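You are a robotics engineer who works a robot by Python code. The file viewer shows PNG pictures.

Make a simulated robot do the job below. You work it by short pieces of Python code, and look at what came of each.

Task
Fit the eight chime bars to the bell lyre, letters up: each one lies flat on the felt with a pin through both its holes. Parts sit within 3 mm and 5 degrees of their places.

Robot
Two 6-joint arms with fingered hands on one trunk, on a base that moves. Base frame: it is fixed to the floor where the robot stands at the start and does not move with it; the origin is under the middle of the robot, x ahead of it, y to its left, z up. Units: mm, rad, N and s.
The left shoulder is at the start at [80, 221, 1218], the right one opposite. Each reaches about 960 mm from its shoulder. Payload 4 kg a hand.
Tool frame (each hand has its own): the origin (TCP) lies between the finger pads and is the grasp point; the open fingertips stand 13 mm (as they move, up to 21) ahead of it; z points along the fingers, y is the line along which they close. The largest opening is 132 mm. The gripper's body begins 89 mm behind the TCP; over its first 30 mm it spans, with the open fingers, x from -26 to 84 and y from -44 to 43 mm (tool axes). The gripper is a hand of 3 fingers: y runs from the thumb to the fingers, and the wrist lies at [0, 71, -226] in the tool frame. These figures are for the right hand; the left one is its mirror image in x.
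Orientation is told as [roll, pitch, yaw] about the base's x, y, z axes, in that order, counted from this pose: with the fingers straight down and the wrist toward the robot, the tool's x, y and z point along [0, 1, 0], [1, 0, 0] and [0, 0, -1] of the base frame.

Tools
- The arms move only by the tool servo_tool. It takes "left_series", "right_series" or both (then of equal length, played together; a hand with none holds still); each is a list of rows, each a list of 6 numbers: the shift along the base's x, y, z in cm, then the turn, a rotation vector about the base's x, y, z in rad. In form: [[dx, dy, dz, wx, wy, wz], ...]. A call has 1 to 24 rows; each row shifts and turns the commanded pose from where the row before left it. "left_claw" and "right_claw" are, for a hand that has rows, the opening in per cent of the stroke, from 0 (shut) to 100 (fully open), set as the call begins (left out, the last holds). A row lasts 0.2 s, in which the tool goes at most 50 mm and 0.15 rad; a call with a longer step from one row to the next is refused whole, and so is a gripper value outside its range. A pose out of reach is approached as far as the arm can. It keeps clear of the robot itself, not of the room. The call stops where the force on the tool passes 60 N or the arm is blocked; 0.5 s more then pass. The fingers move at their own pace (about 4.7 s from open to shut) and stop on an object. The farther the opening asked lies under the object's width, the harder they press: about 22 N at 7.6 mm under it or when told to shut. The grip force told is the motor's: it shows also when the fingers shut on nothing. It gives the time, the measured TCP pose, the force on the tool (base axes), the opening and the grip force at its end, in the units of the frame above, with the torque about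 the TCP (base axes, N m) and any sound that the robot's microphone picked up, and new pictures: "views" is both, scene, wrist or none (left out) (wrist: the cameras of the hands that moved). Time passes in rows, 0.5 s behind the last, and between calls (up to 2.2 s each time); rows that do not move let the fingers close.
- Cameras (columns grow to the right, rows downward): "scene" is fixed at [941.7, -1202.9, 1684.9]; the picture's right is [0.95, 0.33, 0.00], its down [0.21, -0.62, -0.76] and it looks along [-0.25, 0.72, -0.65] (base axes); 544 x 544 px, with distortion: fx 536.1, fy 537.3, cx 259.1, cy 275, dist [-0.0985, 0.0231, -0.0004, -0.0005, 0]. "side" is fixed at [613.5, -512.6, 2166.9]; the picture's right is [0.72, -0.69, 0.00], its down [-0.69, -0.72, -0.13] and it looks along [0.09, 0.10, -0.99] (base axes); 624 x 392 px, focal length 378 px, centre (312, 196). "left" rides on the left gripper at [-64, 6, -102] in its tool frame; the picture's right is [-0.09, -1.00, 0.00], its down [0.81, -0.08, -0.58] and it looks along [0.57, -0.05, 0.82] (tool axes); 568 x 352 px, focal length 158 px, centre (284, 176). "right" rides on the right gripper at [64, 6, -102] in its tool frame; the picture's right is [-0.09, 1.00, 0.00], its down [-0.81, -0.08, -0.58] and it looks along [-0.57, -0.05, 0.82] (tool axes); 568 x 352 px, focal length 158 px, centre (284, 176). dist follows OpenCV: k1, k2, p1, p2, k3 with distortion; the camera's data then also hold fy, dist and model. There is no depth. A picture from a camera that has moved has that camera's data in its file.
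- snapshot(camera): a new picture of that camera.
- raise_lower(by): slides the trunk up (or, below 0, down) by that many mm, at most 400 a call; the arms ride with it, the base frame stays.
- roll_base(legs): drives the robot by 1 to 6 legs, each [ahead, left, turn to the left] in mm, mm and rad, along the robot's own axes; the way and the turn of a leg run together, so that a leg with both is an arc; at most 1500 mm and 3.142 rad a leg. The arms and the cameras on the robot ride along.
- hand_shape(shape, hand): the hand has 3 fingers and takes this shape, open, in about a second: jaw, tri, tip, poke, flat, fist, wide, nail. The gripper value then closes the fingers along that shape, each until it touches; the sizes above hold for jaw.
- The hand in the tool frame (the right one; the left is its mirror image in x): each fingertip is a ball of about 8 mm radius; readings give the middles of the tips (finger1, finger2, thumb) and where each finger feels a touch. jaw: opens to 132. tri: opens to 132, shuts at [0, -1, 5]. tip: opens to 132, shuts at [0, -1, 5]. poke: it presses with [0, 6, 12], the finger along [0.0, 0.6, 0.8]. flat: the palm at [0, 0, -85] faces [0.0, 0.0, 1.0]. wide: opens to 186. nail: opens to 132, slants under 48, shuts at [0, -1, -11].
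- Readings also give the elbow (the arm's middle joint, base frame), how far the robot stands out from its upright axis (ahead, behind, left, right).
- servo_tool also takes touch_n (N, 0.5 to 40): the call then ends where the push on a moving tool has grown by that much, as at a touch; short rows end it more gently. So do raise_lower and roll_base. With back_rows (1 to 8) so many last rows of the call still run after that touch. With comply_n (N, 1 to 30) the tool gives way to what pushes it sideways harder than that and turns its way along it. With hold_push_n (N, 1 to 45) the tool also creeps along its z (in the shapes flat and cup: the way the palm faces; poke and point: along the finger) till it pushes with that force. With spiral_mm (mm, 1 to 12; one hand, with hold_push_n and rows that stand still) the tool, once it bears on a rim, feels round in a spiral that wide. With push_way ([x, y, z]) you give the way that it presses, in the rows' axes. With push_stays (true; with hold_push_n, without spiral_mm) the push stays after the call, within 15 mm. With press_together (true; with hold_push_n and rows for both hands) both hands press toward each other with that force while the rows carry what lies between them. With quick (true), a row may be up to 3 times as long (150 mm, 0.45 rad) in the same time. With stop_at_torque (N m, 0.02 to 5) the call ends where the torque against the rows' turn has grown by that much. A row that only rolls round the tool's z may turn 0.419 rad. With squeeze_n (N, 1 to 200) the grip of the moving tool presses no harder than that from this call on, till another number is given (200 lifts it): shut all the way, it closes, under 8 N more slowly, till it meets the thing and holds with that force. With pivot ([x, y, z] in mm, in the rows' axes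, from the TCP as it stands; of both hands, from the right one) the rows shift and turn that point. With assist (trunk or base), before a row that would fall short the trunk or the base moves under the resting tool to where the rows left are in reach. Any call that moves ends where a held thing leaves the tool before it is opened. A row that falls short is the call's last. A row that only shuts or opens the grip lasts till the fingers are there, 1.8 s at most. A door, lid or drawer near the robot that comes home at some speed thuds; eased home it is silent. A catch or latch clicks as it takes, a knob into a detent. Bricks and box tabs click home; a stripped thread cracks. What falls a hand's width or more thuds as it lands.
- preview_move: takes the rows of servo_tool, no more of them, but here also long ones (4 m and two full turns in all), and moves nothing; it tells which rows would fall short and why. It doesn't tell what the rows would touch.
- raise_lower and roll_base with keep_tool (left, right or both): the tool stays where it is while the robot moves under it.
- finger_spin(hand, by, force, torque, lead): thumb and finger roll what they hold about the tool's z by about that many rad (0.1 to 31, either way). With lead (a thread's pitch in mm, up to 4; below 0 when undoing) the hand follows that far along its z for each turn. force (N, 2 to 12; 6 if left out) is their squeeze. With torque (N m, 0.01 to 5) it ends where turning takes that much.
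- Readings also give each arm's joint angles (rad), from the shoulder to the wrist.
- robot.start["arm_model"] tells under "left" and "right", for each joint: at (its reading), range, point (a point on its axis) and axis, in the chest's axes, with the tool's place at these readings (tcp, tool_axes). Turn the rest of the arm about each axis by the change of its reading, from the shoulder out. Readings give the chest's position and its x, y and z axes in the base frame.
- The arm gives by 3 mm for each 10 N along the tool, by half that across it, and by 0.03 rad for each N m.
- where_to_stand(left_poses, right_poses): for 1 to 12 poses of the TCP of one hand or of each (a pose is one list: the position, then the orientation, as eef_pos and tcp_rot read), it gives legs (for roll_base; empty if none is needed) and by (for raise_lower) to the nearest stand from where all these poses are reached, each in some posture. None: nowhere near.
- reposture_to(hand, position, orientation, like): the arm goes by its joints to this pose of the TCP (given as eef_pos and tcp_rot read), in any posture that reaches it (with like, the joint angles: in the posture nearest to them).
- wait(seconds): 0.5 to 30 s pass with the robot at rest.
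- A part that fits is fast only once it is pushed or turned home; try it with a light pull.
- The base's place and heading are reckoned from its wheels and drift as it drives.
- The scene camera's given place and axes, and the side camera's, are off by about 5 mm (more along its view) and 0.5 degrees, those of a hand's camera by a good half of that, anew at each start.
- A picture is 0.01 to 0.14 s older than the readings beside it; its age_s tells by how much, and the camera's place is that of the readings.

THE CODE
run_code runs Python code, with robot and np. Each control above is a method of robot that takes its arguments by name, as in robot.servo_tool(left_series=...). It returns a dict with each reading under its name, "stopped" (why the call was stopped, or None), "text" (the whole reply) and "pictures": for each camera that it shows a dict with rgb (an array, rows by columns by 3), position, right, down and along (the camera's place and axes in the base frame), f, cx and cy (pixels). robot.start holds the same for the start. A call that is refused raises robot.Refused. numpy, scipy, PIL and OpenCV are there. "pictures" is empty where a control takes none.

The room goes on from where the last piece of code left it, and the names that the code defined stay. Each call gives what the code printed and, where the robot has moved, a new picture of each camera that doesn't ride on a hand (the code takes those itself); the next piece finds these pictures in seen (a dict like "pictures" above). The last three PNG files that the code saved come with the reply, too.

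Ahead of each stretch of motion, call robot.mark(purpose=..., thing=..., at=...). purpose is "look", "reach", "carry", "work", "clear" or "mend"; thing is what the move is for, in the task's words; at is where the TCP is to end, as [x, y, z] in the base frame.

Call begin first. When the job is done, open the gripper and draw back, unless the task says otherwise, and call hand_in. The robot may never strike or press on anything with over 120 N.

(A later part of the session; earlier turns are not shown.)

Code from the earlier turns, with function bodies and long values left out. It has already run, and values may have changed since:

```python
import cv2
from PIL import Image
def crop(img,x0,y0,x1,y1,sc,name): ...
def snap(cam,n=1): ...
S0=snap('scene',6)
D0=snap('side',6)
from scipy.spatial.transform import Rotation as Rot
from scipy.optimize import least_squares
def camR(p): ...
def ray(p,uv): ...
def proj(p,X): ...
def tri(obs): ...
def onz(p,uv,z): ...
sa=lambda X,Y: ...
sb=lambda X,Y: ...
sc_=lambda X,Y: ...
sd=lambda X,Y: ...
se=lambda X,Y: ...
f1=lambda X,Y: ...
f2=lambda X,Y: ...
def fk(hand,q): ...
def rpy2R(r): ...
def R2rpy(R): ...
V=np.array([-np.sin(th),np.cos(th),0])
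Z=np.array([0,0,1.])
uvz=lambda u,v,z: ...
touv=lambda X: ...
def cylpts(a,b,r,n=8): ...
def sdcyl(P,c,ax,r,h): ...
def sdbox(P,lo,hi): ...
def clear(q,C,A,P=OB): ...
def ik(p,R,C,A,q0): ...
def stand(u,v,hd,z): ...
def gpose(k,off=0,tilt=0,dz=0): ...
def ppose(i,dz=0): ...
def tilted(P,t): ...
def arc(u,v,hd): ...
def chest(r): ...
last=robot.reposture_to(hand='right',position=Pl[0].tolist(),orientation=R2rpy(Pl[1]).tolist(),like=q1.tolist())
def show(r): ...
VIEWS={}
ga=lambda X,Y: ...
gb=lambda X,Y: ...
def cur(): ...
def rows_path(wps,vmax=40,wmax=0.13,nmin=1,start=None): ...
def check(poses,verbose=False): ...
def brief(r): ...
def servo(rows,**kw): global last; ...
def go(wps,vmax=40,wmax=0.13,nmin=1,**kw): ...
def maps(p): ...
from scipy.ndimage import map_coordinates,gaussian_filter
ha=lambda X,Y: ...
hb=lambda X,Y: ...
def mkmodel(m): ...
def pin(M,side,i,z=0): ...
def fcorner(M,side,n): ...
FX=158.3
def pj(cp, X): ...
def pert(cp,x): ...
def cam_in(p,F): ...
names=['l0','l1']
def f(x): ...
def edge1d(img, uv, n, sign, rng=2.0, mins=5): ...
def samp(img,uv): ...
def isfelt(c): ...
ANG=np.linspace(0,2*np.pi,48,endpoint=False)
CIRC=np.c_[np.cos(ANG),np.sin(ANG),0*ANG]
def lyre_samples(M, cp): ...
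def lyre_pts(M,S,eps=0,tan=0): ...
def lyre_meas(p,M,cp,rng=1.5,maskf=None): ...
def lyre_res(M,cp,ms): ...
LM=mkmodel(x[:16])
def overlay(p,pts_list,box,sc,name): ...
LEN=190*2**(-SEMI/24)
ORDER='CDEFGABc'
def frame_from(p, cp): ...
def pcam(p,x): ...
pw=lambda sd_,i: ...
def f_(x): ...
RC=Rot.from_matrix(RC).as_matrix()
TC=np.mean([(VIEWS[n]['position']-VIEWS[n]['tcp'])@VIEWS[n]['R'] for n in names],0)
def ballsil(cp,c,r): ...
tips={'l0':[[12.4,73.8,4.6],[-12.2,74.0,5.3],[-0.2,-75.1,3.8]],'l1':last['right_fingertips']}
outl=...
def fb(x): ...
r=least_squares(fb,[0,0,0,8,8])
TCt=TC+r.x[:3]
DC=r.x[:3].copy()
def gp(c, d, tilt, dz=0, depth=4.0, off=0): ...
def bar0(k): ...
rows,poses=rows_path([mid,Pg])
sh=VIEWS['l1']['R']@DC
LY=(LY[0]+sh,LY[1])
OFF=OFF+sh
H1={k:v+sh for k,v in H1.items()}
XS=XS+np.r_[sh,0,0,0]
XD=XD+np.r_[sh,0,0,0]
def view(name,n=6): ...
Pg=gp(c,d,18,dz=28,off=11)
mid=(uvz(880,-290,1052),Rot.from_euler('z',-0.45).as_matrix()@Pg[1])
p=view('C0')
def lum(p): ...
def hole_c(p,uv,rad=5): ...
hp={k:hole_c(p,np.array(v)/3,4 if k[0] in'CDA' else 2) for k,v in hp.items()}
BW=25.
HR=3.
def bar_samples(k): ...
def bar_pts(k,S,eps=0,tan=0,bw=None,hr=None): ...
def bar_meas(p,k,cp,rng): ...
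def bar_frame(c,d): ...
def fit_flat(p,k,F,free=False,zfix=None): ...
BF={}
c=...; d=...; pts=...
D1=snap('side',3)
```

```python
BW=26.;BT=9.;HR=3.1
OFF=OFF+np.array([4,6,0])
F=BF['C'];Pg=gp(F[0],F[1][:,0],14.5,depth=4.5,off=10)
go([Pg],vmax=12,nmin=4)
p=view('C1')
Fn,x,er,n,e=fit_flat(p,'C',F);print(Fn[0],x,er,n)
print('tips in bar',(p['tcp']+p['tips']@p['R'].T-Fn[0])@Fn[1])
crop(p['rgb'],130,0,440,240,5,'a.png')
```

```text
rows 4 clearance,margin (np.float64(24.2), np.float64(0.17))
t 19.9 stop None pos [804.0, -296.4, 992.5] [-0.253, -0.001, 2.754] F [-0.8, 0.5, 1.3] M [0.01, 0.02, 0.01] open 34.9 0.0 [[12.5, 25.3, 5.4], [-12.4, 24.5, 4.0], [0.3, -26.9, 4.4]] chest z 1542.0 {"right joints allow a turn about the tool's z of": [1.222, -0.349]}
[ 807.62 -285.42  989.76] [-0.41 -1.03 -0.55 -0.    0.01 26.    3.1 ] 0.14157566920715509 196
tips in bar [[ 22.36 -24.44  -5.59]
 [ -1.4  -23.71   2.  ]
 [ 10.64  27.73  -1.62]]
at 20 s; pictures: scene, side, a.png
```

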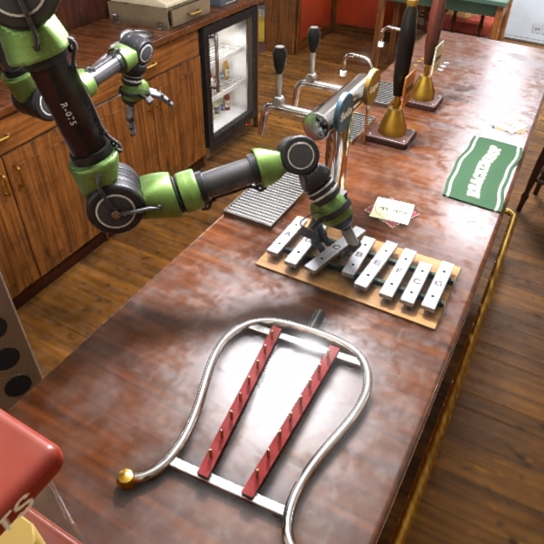

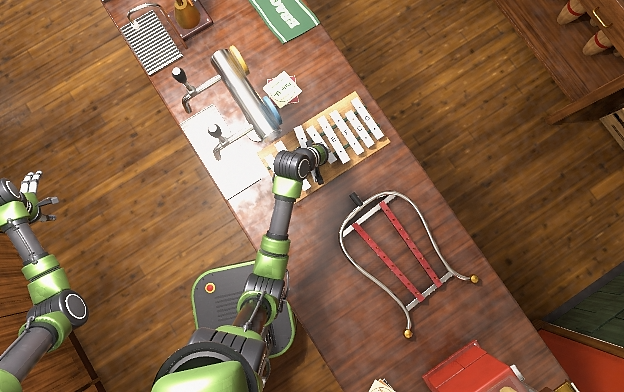

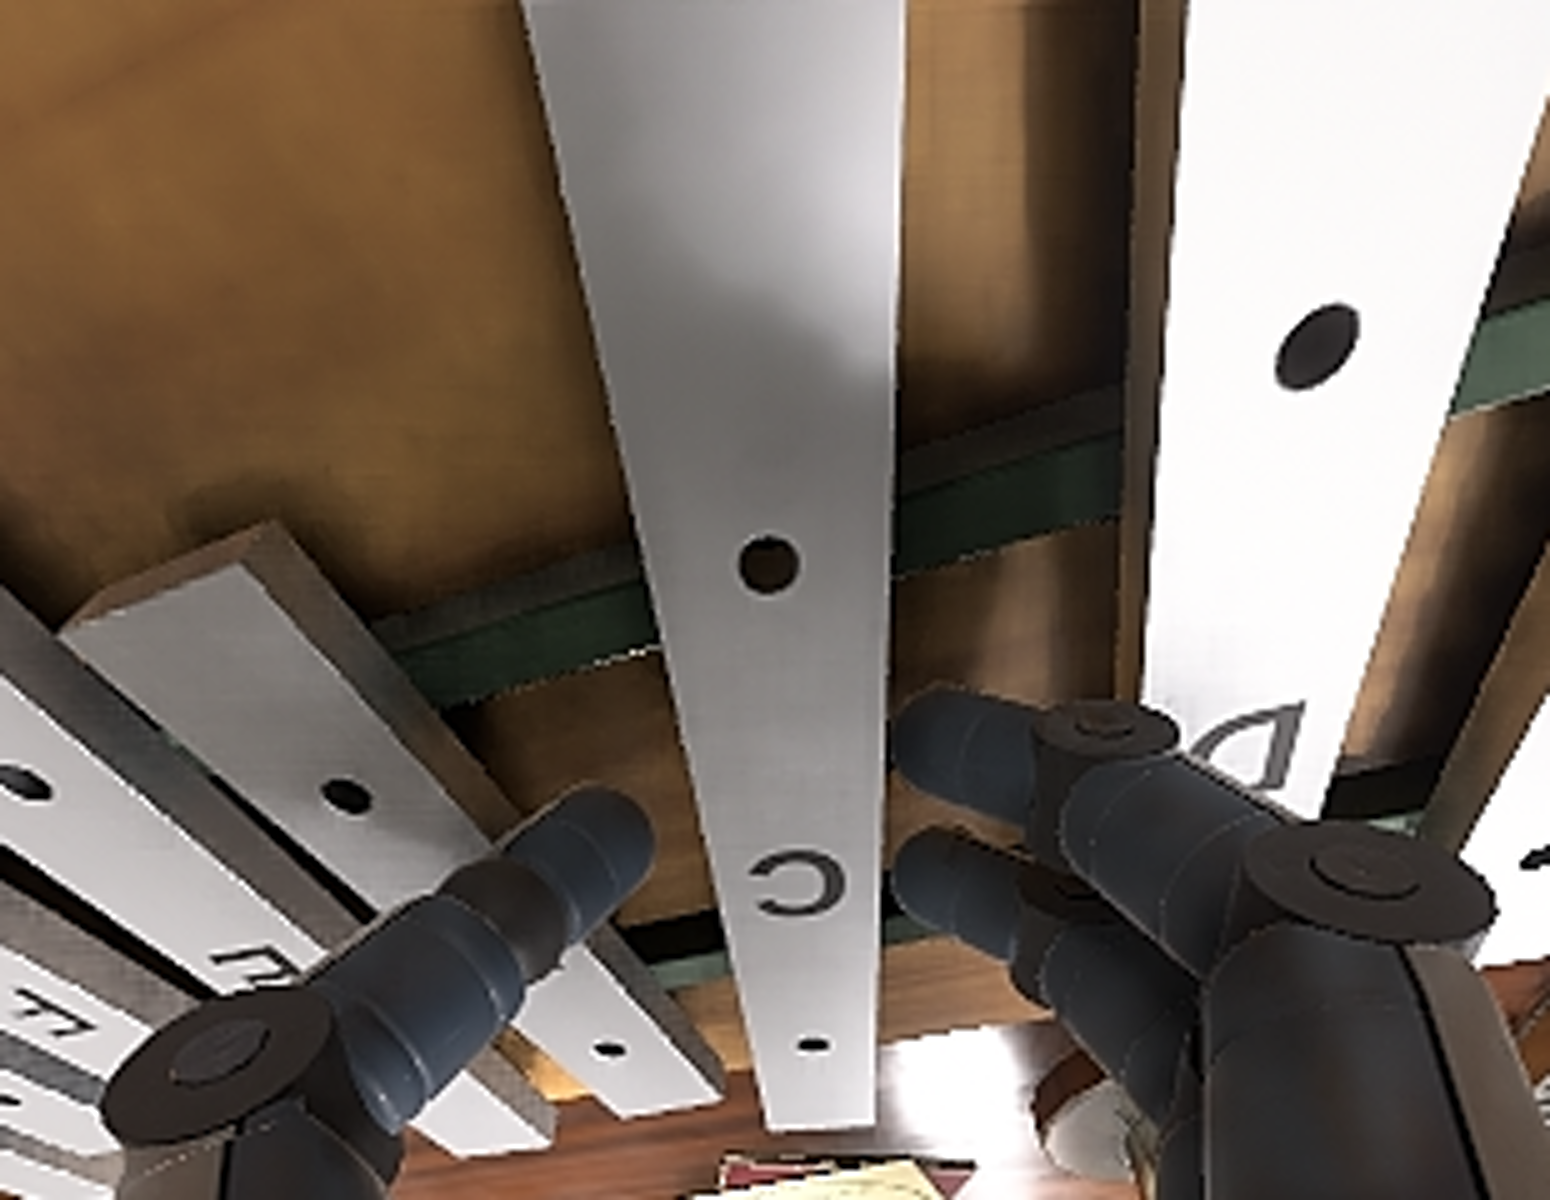

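```python
def tool_in(cp):
    R=cp[1]@RC.T;return cp[0]-R@TCt,R
print([((v['position']-v['tcp'])@v['R']).round(1) for v in VIEWS.values()],TCt)
tp,tR=tool_in(cam_in(p,Fn));tb=tp+p['tips']@tR.T;print(tb)
dl=np.array([0,-(tb[:2,1].mean()+7.5+tb[2,1]-8.3)/2,-4.5-tb[:,2].mean()]);dw=Fn[1]@dl;print(dl)
servo([list(dw/20)+[0,0,0]]*2+[[0]*6]*3,right_claw=10,squeeze_n=18)
p=view('C2')
def fit_bar(p,k,cp0,rngs=(4,2,1.25),prior=0.3):
    x=np.zeros(7)
    for rng in rngs:
        S,e,n=bar_meas(p,k,pert2(cp0,x),rng)
        g=lambda x:np.r_[((pj(pert2(cp0,x),bar_pts(k,S))-e)*n).sum(1)+x[6],x[6]*2,np.degrees(x[3:5])*prior]
        r=least_squares(g,x,loss='soft_l1',f_scale=0.2);x=r.x
    sdv=np.sqrt(np.diag(np.linalg.inv(r.jac.T@r.jac)))*0.2
    return pert2(cp0,x),dict(err=round(float(np.median(abs(r.fun))),3),n=[int((S[:,0]==i).sum()) for i in range(3)],bias=round(float(x[6]),2),sd=np.r_[sdv[:3],np.degrees(sdv[3:6])]),e
def pert2(cp,x):
    R=Rot.from_rotvec(x[3:6]).as_matrix();return R@cp[0]+x[:3],R@cp[1]
cpb,info,e=fit_bar(p,'C',cam_in(p,Fn));print(info)
Fb=frame_from(p,cpb);print(Fb[0],Rot.from_matrix(Fb[1]).as_euler('xyz',degrees=True))
tp,tR=tool_in(cpb);print(tp+p['tips']@tR.T)
overlay(p,[(pj(cpb,bar_pts('C',bar_samples('C'))),(255,0,0))],(130,0,440,240),5,'a.png');
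```

```text
[array([ 61.7,   4.5, -99. ]), array([ 62.3,   4.9, -98.2]), array([ 62.1,   2.5, -96.9]), array([ 61.3,   3.5, -95.7])] [ 62.01   4.68 -98.61]
[[ 20.9  -22.85  -8.33]
 [ -2.86 -22.16  -0.73]
 [  9.17  29.29  -4.1 ]]
[ 0.   -2.99 -0.11]
t 21.3 stop None pos [801.1, -295.5, 991.0] [-0.251, -0.001, 2.754] F [-0.4, 0.0, 0.1] M [-0.02, 0.03, 0.0] open 25.6 18.7 [[11.1, 20.2, 4.6], [-11.4, 20.2, 4.5], [0.0, -18.3, 2.3]] chest z 1542.0 {'right_mean force': [0.44, -0.73, 0.49], 'right_touch': [[12.6, 13.5, 4.7], [-11.5, 14.3, 3.8], [-0.4, -12.5, 2.1]], "right joints allow a turn about the tool's z of": [1.222, -0.349]}
{'err': 0.139, 'n': [133, 9, 48], 'bias': -0.04, 'sd': array([0.09, 0.02, 0.11, 0.65, 0.05, 0.02])}
[ 806.79 -284.08  991.65] [   1.6     0.04 -112.76]
[[ 20.01 -19.5   -8.51]
 [ -1.75 -19.58  -2.81]
 [  9.46  19.01  -4.47]]
at 21 s; pictures: scene, side, a.png
```

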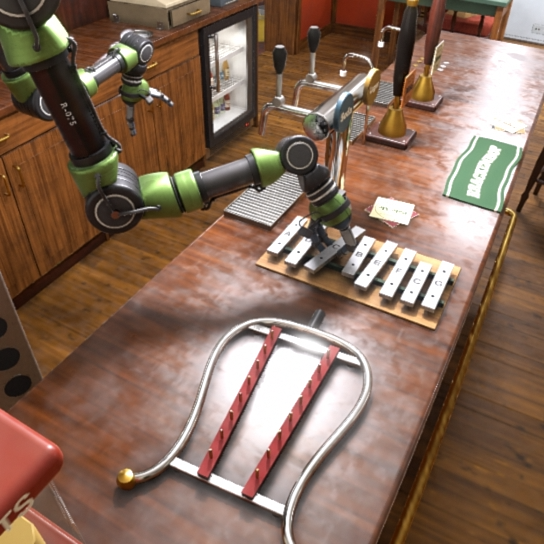

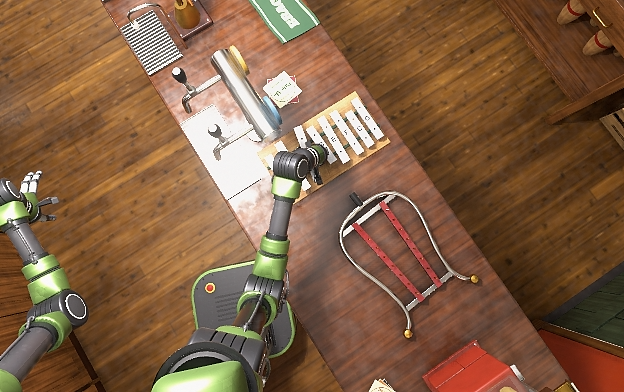

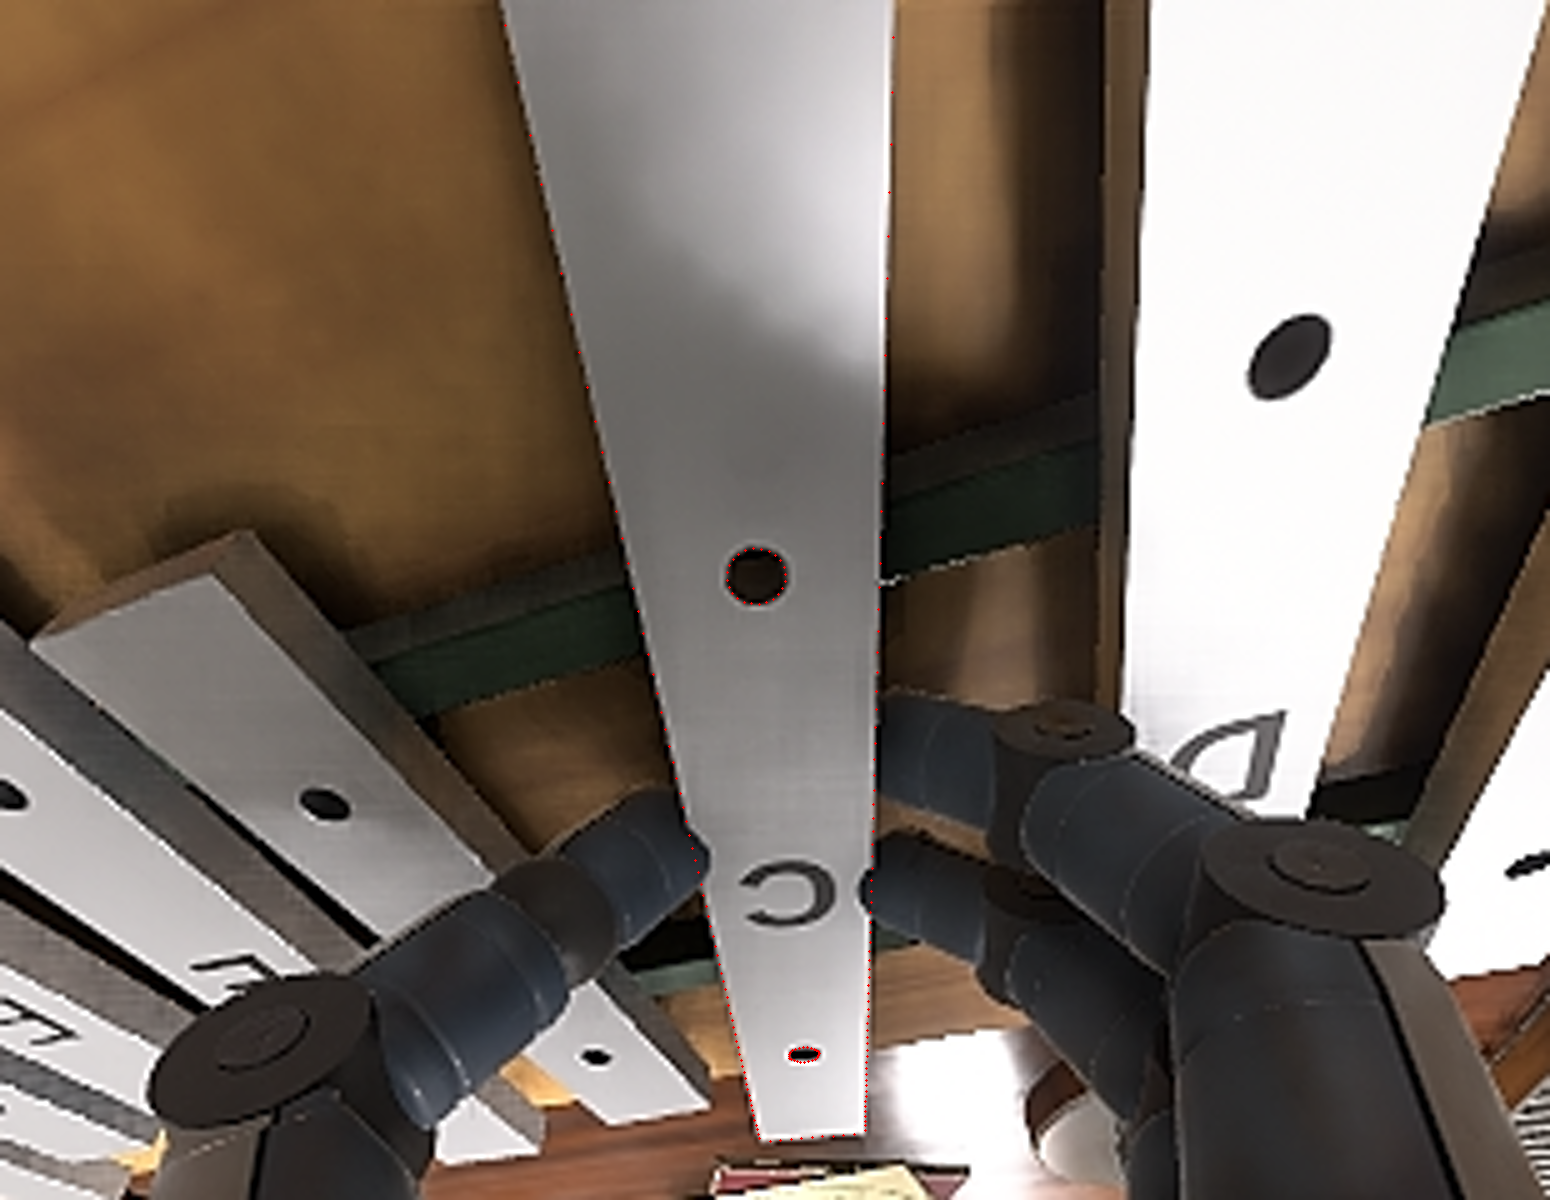

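```python
RBL=np.diag([-1.,-1,1])
def place_pose(k,cpb,gap):
    i=ORDER.index(k);c=LY[0]+LY[1]@[0,-36*i,LM['h']+BT+gap];Rb=LY[1]@RBL;tp,tR=tool_in(cpb);return c+Rb@tp,Rb@tR
def unroll(cpb,keep=0.0):
    tp,tR=tool_in(cpb);a=np.arctan2(tR[2,1],-tR[1,1]);return pert2(cpb,np.array([0,0,0,a*(1-keep),0,0]))
def slerp(Ra,Rb,t): return Rot.from_rotvec(Rot.from_matrix(Rb@Ra.T).as_rotvec()*t).as_matrix()@Ra
def carry(k,cpb,gap=6):
    p0,R0_=cur();Pt=place_pose(k,unroll(cpb),gap)
    robot.mark(purpose='carry',thing='chime bar '+NAME[k],at=place_pose(k,unroll(cpb),-LM['h'])[0].round().tolist())
    zt=Pt[0][2]+16
    a=p0+Z*24-V*3;b=p0+(Pt[0]-p0)*0.3;b[2]=zt;c=p0+(Pt[0]-p0)*0.9;c[2]=zt
    go([(a,R0_),(b,slerp(R0_,Pt[1],0.25)),(c,slerp(R0_,Pt[1],0.95)),Pt],vmax=38)
def fit_lyre(p,cp0=None,cpb=None,k=None,rngs=(3,2,1.5,1.25)):
    cp0=cp0 or cam_in(p,LY)
    polys=[]
    if cpb is not None:
        L=LEN[ORDER.index(k)]/2+1;polys.append(cv2.convexHull(pj(cpb,[[a*L,b*14.5,z] for a in(-1,1) for b in(-1,1) for z in(0,-9)]).astype(np.float32)))
    def mk(cp):
        ps=list(polys)
        for kk in PLACED:
            i=ORDER.index(kk);L=LEN[i]/2
            ps.append(cv2.convexHull(pj(cp,[[a*L,-36*i+b*14.5,z] for a in(-1,1) for b in(-1,1) for z in(0,9)]).astype(np.float32)))
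        return lambda e,S:np.array([all(cv2.pointPolygonTest(h,(float(u[0]),float(u[1])),False)<0 for h in ps) for u in e])
    # coarse search on pin colour
    a=p['avg'];I=gaussian_filter(np.clip((a[...,1]-a[...,2])/(a[...,1]+a[...,2]+20),0,0.45),0.8)
    P=np.array([pin(LM,s_,i,z) for s_ in(-1,1) for i in range(8) for z in((2,7,12,17) if ORDER[i] not in PLACED else(11,14,17))]);best=(-1e9,None)
    for dx in np.arange(-5,5.1,1):
        for dy in np.arange(-5,5.1,1):
            for dz in np.arange(-4,4.1,1):
                u=pj((cp0[0]+[dx,dy,dz],cp0[1]),P);sc=map_coordinates(I,[u[:,1]-.5,u[:,0]-.5],order=1).sum()
                if sc>best[0]:best=(sc,[dx,dy,dz])
    x=np.r_[best[1],0,0,0]
    for rng in rngs:
        cp=pert(cp0,x);ms=lyre_meas(p,LM,cp,rng,mk(cp))
        r=least_squares(lambda x:np.r_[lyre_res(LM,pert(cp0,x),ms),np.degrees(x[3:6])*0.7],x,loss='soft_l1',f_scale=0.2);x=r.x
    sdv=np.sqrt(np.diag(np.linalg.inv(r.jac.T@r.jac)))*0.2
    return pert(cp0,x),dict(x=np.r_[x[:3],np.degrees(x[3:])],err=round(float(np.median(abs(r.fun))),3),n=[int((ms[0][:,0]==i).sum()) for i in range(3)],sd=np.r_[sdv[:3],np.degrees(sdv[3:6])]),ms[1]
def assess(name,k,cpb0,pic='a.png'):
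    p=view(name);i=ORDER.index(k)
    cpb,ib,eb=fit_bar(p,k,unroll(cpb0));cpl,il,el=fit_lyre(p,None,cpb,k);print('bar',ib);print('lyre',il)
    Rb=cpl[1]@cpb[1].T;tb=cpl[0]-Rb@cpb[0];s_=LM['s'][i]/2
    hs=np.array([tb+Rb@[s_,0,-BT]-pin(LM,-1,i,LM['h']),tb+Rb@[-s_,0,-BT]-pin(LM,1,i,LM['h'])])
    rv=Rot.from_matrix(Rb@RBL.T).as_rotvec();print('hole bottoms - pin tops: near',hs[0],'far',hs[1],'rot deg',np.degrees(rv))
    circ=np.vstack([pin(LM,sd_,j,LM['h'])+CIRC[::4]*1.5 for sd_ in(-1,1) for j in range(8)])
    overlay(p,[(pj(cpb,bar_pts(k,bar_samples(k))),(255,0,0)),(el,(0,255,0)),(pj(cpl,circ),(0,120,255))],(100,10,470,225),4.5,pic)
    return dict(p=p,cpb=cpb,cpl=cpl,hs=hs,rv=rv,Rb=Rb,tb=tb)
NAME={k:k for k in ORDER};NAME['C']='low C';NAME['c']='high C';PLACED=[]
carry('C',cpb)
a=assess('C3','C',cpb)
```

```text
rows 15 clearance,margin (np.float64(26.3), np.float64(0.18))
t 24.9 stop None pos [798.4, -579.9, 1017.4] [-0.254, 0.003, 1.48] F [-1.1, 1.5, 0.7] M [0.05, -0.08, 0.12] open 19.2 17.1 [[11.7, 21.4, 5.0], [-12.8, 5.4, -0.2], [0.0, -14.8, 3.7]] chest z 1542.0 {'right_touch': [[9.9, 15.4, 4.8], [-7.3, 1.7, 7.6], [1.1, -9.7, 3.3]], "right joints allow a turn about the tool's z of": [0.349, -1.222]}
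bar {'err': 0.275, 'n': [16, 2, 19], 'bias': -0.05, 'sd': array([0.16, 0.07, 0.2 , 0.66, 0.17, 0.09])}
lyre {'x': array([-0.27,  0.84,  0.26,  0.19,  0.12, -0.1 ]), 'err': 0.086, 'n': [175, 88, 12], 'sd': array([0.08, 0.07, 0.11, 0.03, 0.04, 0.01])}
hole bottoms - pin tops: near [0.13 0.52 3.06] far [-0.08  6.86  1.08] rot deg [-0.06  1.08  3.47]
at 25 s; pictures: scene, side, a.png
```

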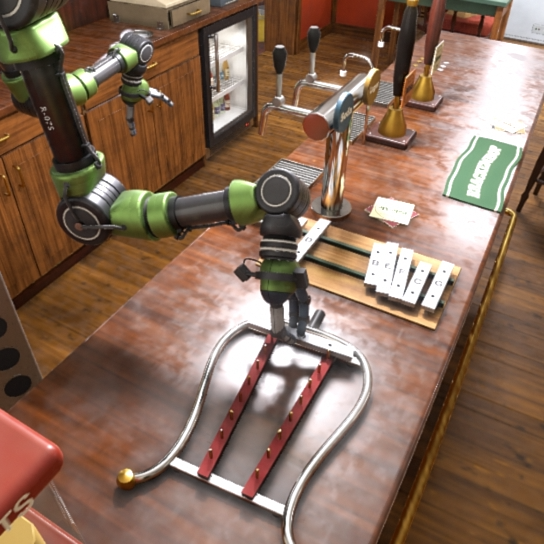

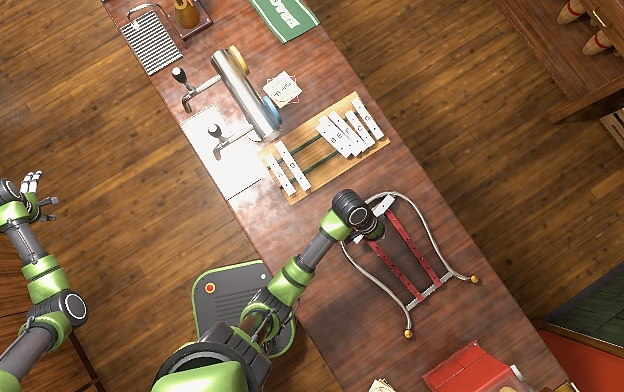

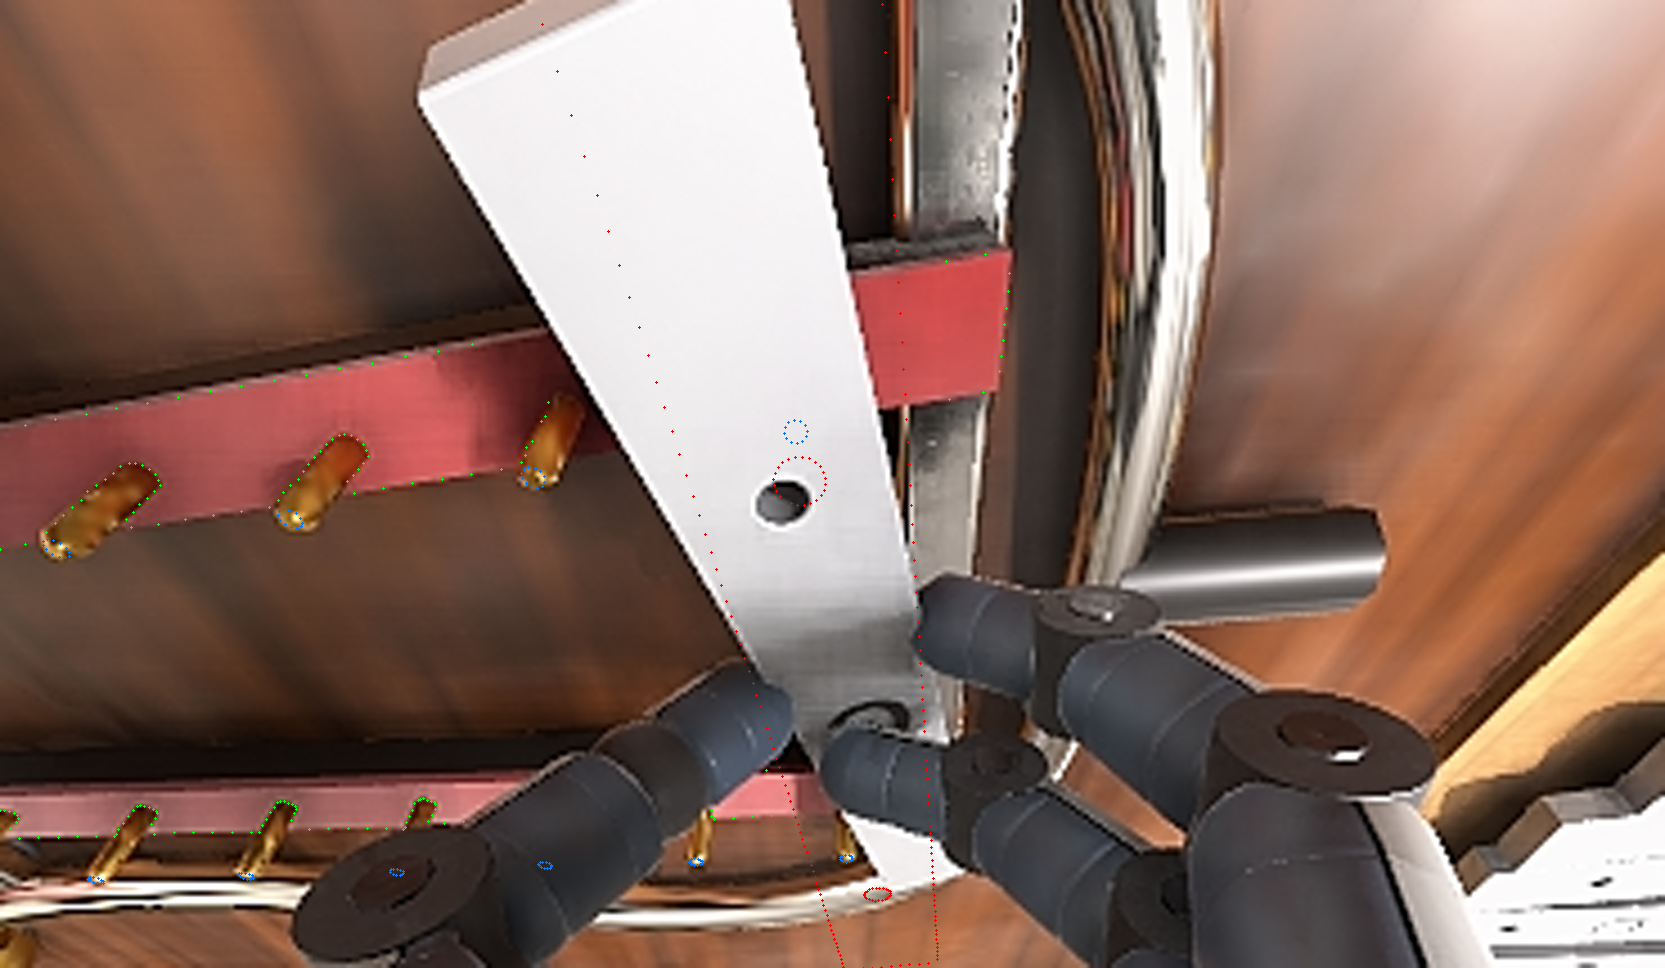

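```python
S1=snap('scene',4);D1=snap('side',4);p=VIEWS['C3']
crop(S1['rgb'],230,205,480,400,6,'a.png');crop(D1['rgb'],250,85,440,280,7,'b.png')
ia=lambda X,Y:(100+X/4.5,10+Y/4.5)
def fl(x):
    cp=pert2(cpb,x);r=[pj(cp,[52.44,0,0])[0]-ia(782,501),pj(cp,[95,13,0])[0]-ia(417,95)]
    r=list(np.ravel(r))
    for y,us in((13,[(550,330),(680,545),(745,655),(880,895)]),(-13,[(793,5),(850,270),(905,520)])):
        e=pj(cp,[[95,y,0],[-95,y,0]]);n=np.array([e[1,1]-e[0,1],e[0,0]-e[1,0]]);n/=np.linalg.norm(n);r+=[(np.array(ia(*u))-e[0])@n for u in us]
    e=pj(cp,[[95,13,0],[95,-13,0]]);n=np.array([e[1,1]-e[0,1],e[0,0]-e[1,0]]);n/=np.linalg.norm(n);r+=[(np.array(ia(612,3))-e[0])@n]
    return r
r=least_squares(fl,np.zeros(6));print(r.x,np.abs(r.fun).max())
cpb2,ib,e=fit_bar(p,'C',pert2(cpb,r.x),rngs=(2,1.25),prior=0.05);print(ib)
cpl=a['cpl'];Rb=cpl[1]@cpb2[1].T;tb=cpl[0]-Rb@cpb2[0]
print(tb,Rot.from_matrix(Rb@RBL.T).as_euler('xyz',degrees=True))
for x_ in(95,52.4,0,-52.4,-95):print(x_,[(tb+Rb@[x_,y,-9]).round(1) for y in(13,0,-13)])
tp,tR=tool_in(cpb2);print('tips',tp+p['tips']@tR.T)
overlay(p,[(pj(cpb2,bar_pts('C',bar_samples('C'))),(255,0,0))],(170,0,400,240),6,'c.png');
```

```text
[ 2.17  6.1   5.48 -0.23  0.17 -0.19] 1.097469446789544
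{'err': 0.123, 'n': [91, 15, 34], 'bias': 0.07, 'sd': array([0.03, 0.04, 0.07, 0.53, 0.05, 0.02])}
[-0.91  7.49 25.31] [-7.7  11.46 10.17]
95 [array([-91.5, -23.1,  37.1]), array([-94.1, -10.4,  35.4]), array([-96.7,   2.2,  33.7])]
52.4 [array([-50.4, -15.7,  28.7]), array([-53. ,  -3.1,  27. ]), array([-55.6,   9.5,  25.3])]
0 [array([ 0.2, -6.6, 18.3]), array([-2.4,  6. , 16.6]), array([-5.1, 18.6, 14.9])]
-52.4 [array([50.7,  2.4,  7.9]), array([48.1, 15.1,  6.2]), array([45.5, 27.7,  4.4])]
-95 [array([91.8,  9.8, -0.6]), array([89.2, 22.4, -2.3]), array([86.6, 35. , -4. ])]
tips [[ 16.72 -19.34  -2.49]
 [ -0.11   2.01   9.52]
 [ 12.87  18.53  -2.56]]
at 25 s; pictures: a.png, b.png, c.png
```

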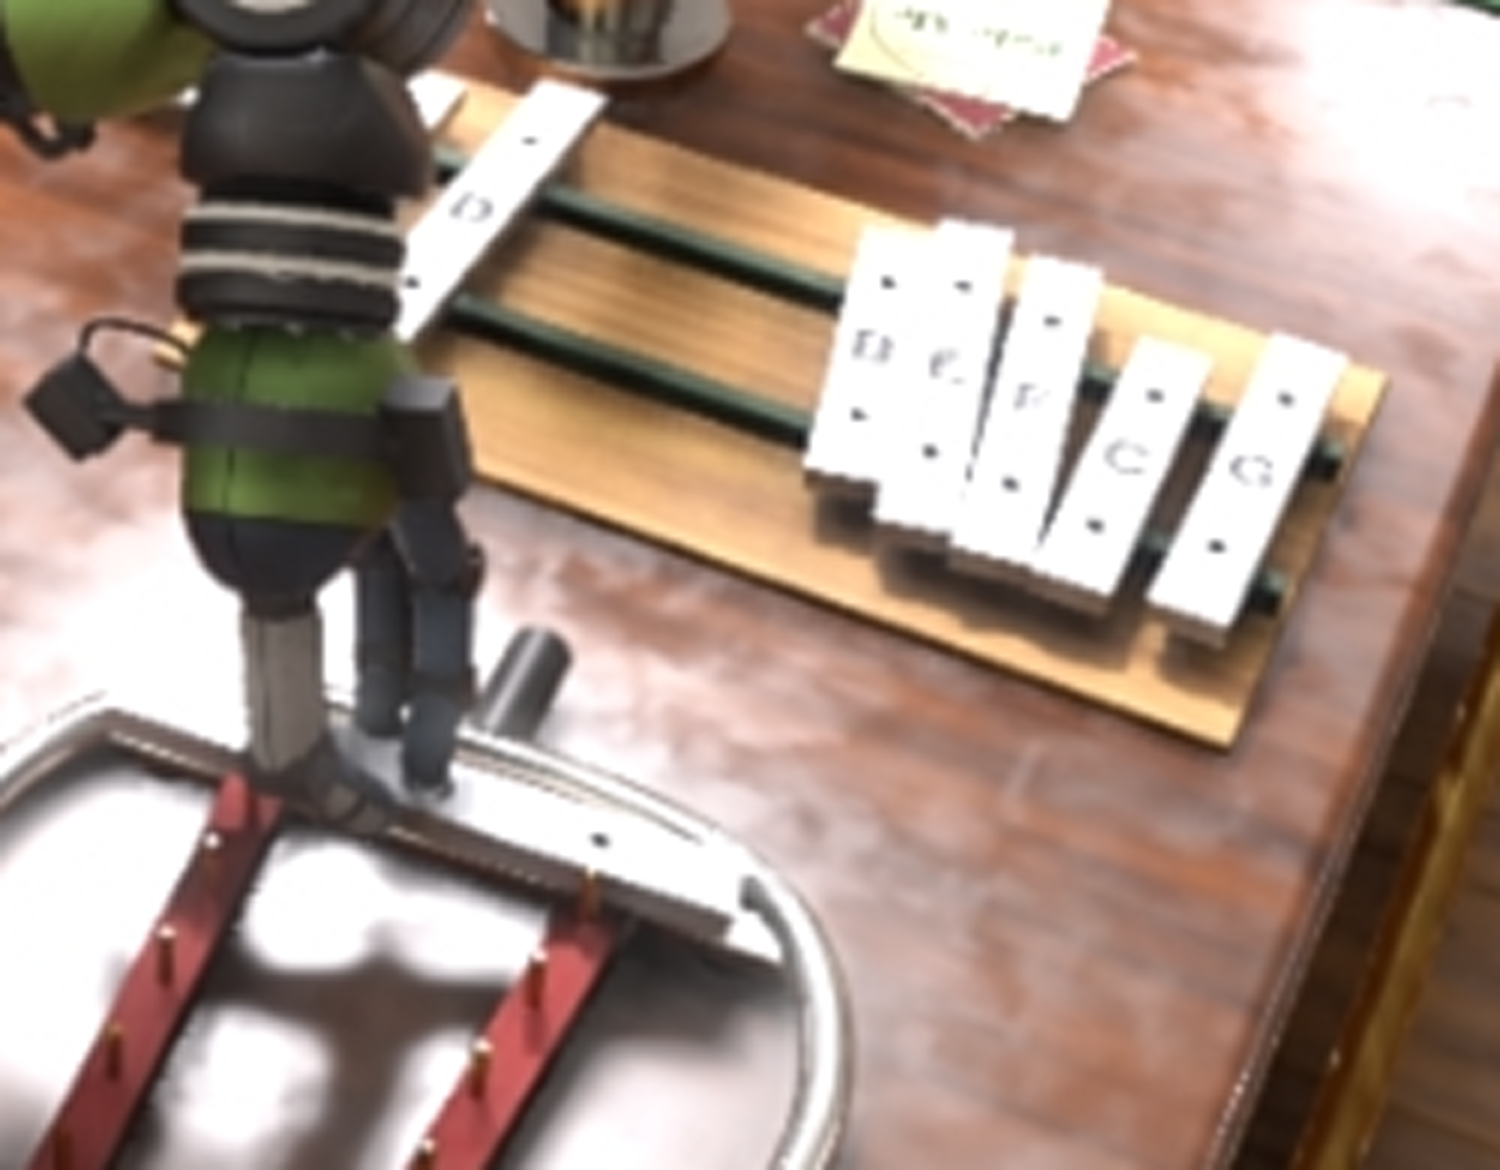

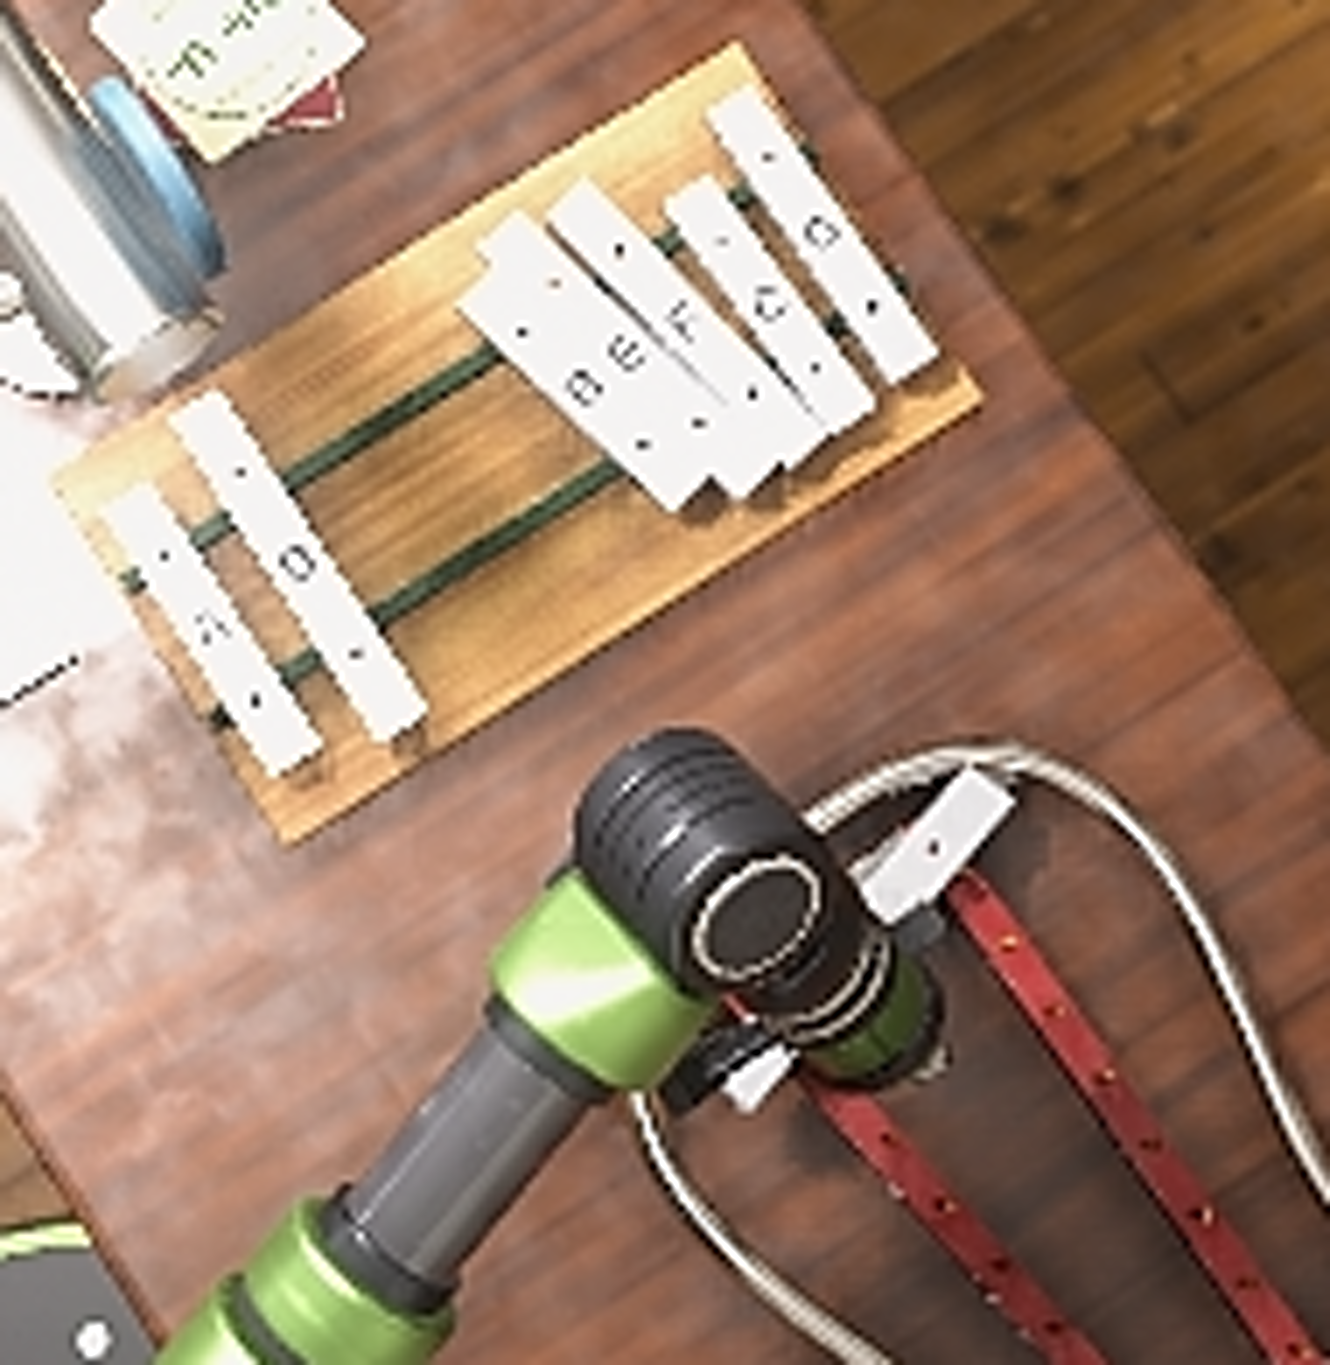

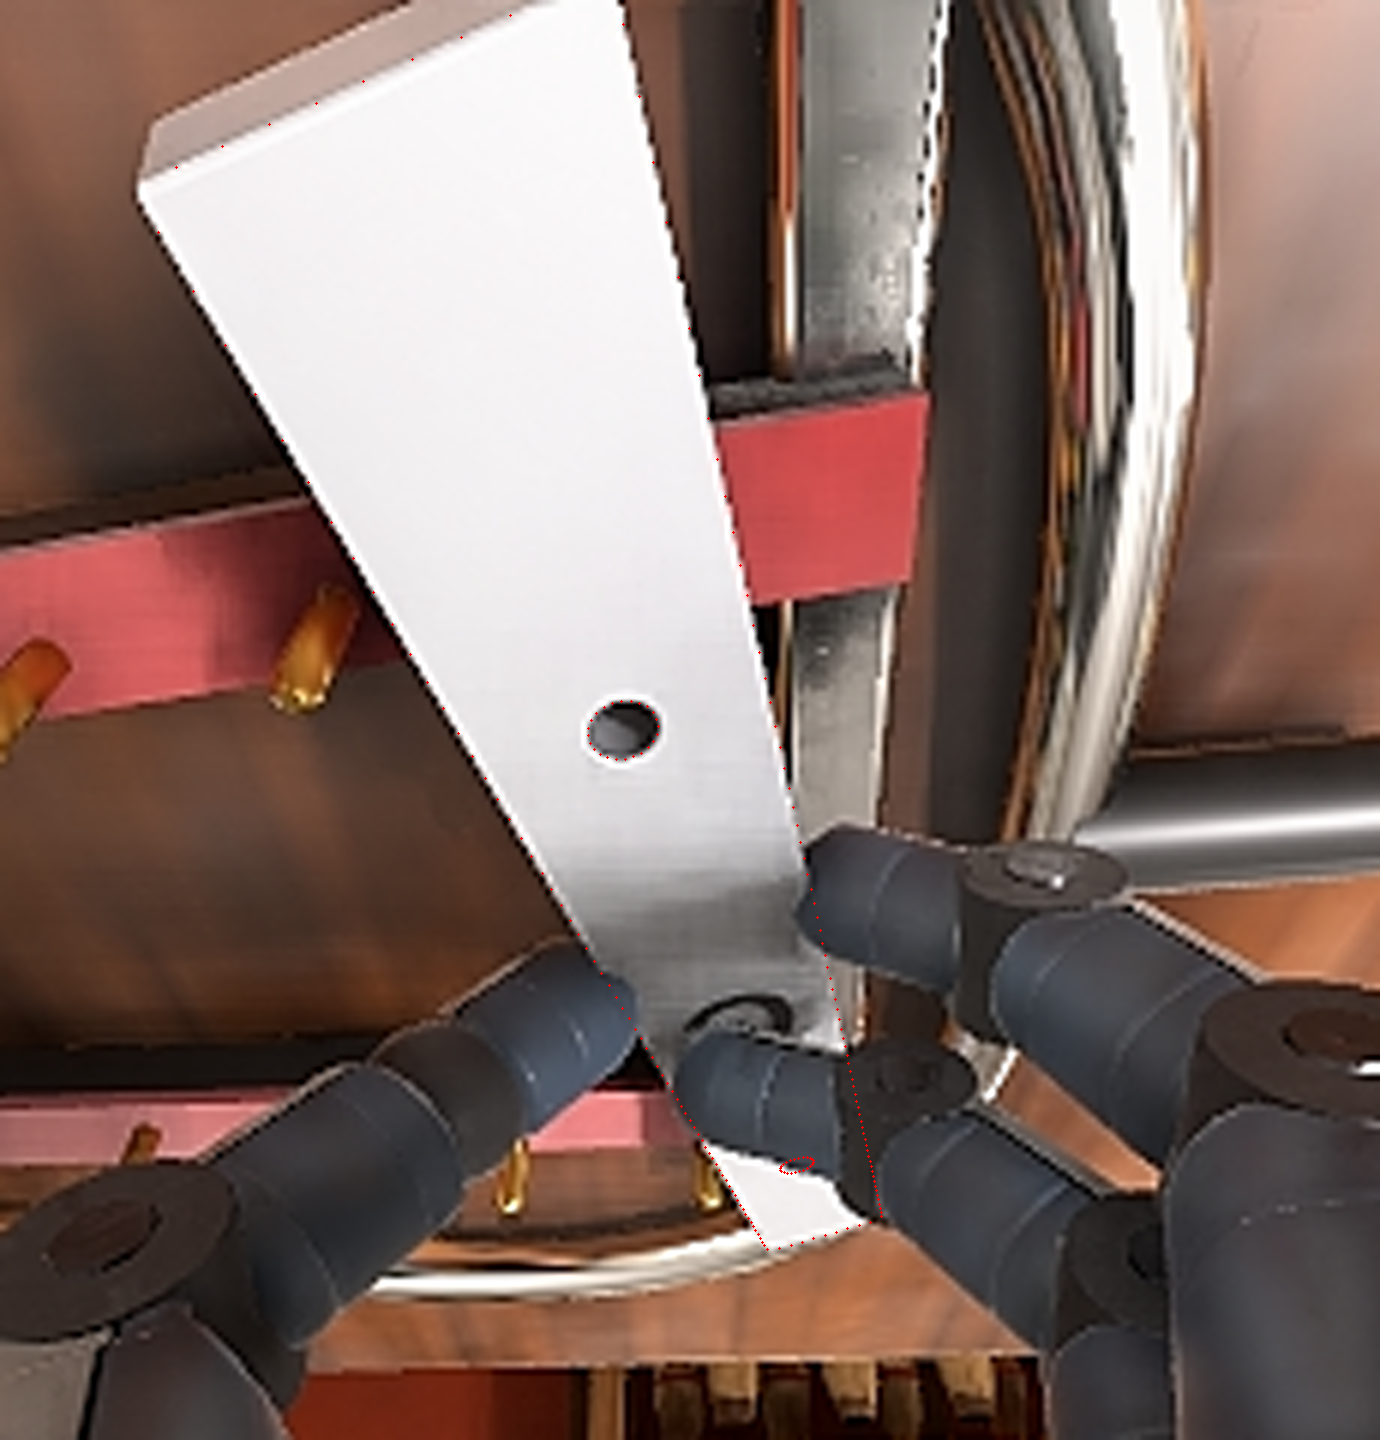

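```python
cl1=pert(cam_in({**VIEWS['l1'],'position':VIEWS['l1']['position']},LY),np.zeros(6));cl1,il,_=fit_lyre(VIEWS['l1']);print(il)
cl0,il,_=fit_lyre(VIEWS['l0']);print(il)
def ortho(p,cp,z,xr,yr,sc=4):
    xs=np.arange(xr[0],xr[1],1/sc);ys=np.arange(yr[1],yr[0],-1/sc);Xg,Yg=np.meshgrid(xs,ys);P=np.c_[Xg.ravel(),Yg.ravel(),np.full(Xg.size,z)]
    u=(pj(cp,P) if cp is not None else proj(p,LY[0]+P@LY[1].T)).reshape(*Xg.shape,2).astype(np.float32)-0.5
    im=cv2.remap(p['rgb'],u[...,0],u[...,1],cv2.INTER_CUBIC)
    for x in range(int(np.ceil(xr[0]/10))*10,xr[1],10):
        for y in range(int(np.ceil(yr[0]/10))*10,yr[1],10): cv2.circle(im,(int((x-xr[0])*sc),int((yr[1]-y)*sc)),3 if x%50==0 and y%50==0 else 1,(0,255,255),-1)
    return im
Sc,Dc=pcam(S0,XS),pcam(D0,XD)
for nm,z in(('a.png',-8),('b.png',2)):
    Image.fromarray(np.vstack([ortho(q,c,z,(-140,140),(-10,75),5) for q,c in((VIEWS['l1'],cl1),(p,cpl),(Sc,None),(Dc,None))])).save(nm)
```

```text
{'x': array([ 0.31,  0.18,  0.51,  0.19, -0.04,  0.01]), 'err': 0.106, 'n': [279, 188, 17], 'sd': array([0.14, 0.09, 0.12, 0.03, 0.05, 0.01])}
{'x': array([-0.29, -0.07, -0.65,  0.04, -0.22, -0.01]), 'err': 0.116, 'n': [292, 203, 23], 'sd': array([0.12, 0.08, 0.07, 0.02, 0.05, 0.01])}
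at 25 s; pictures: a.png, b.png
```

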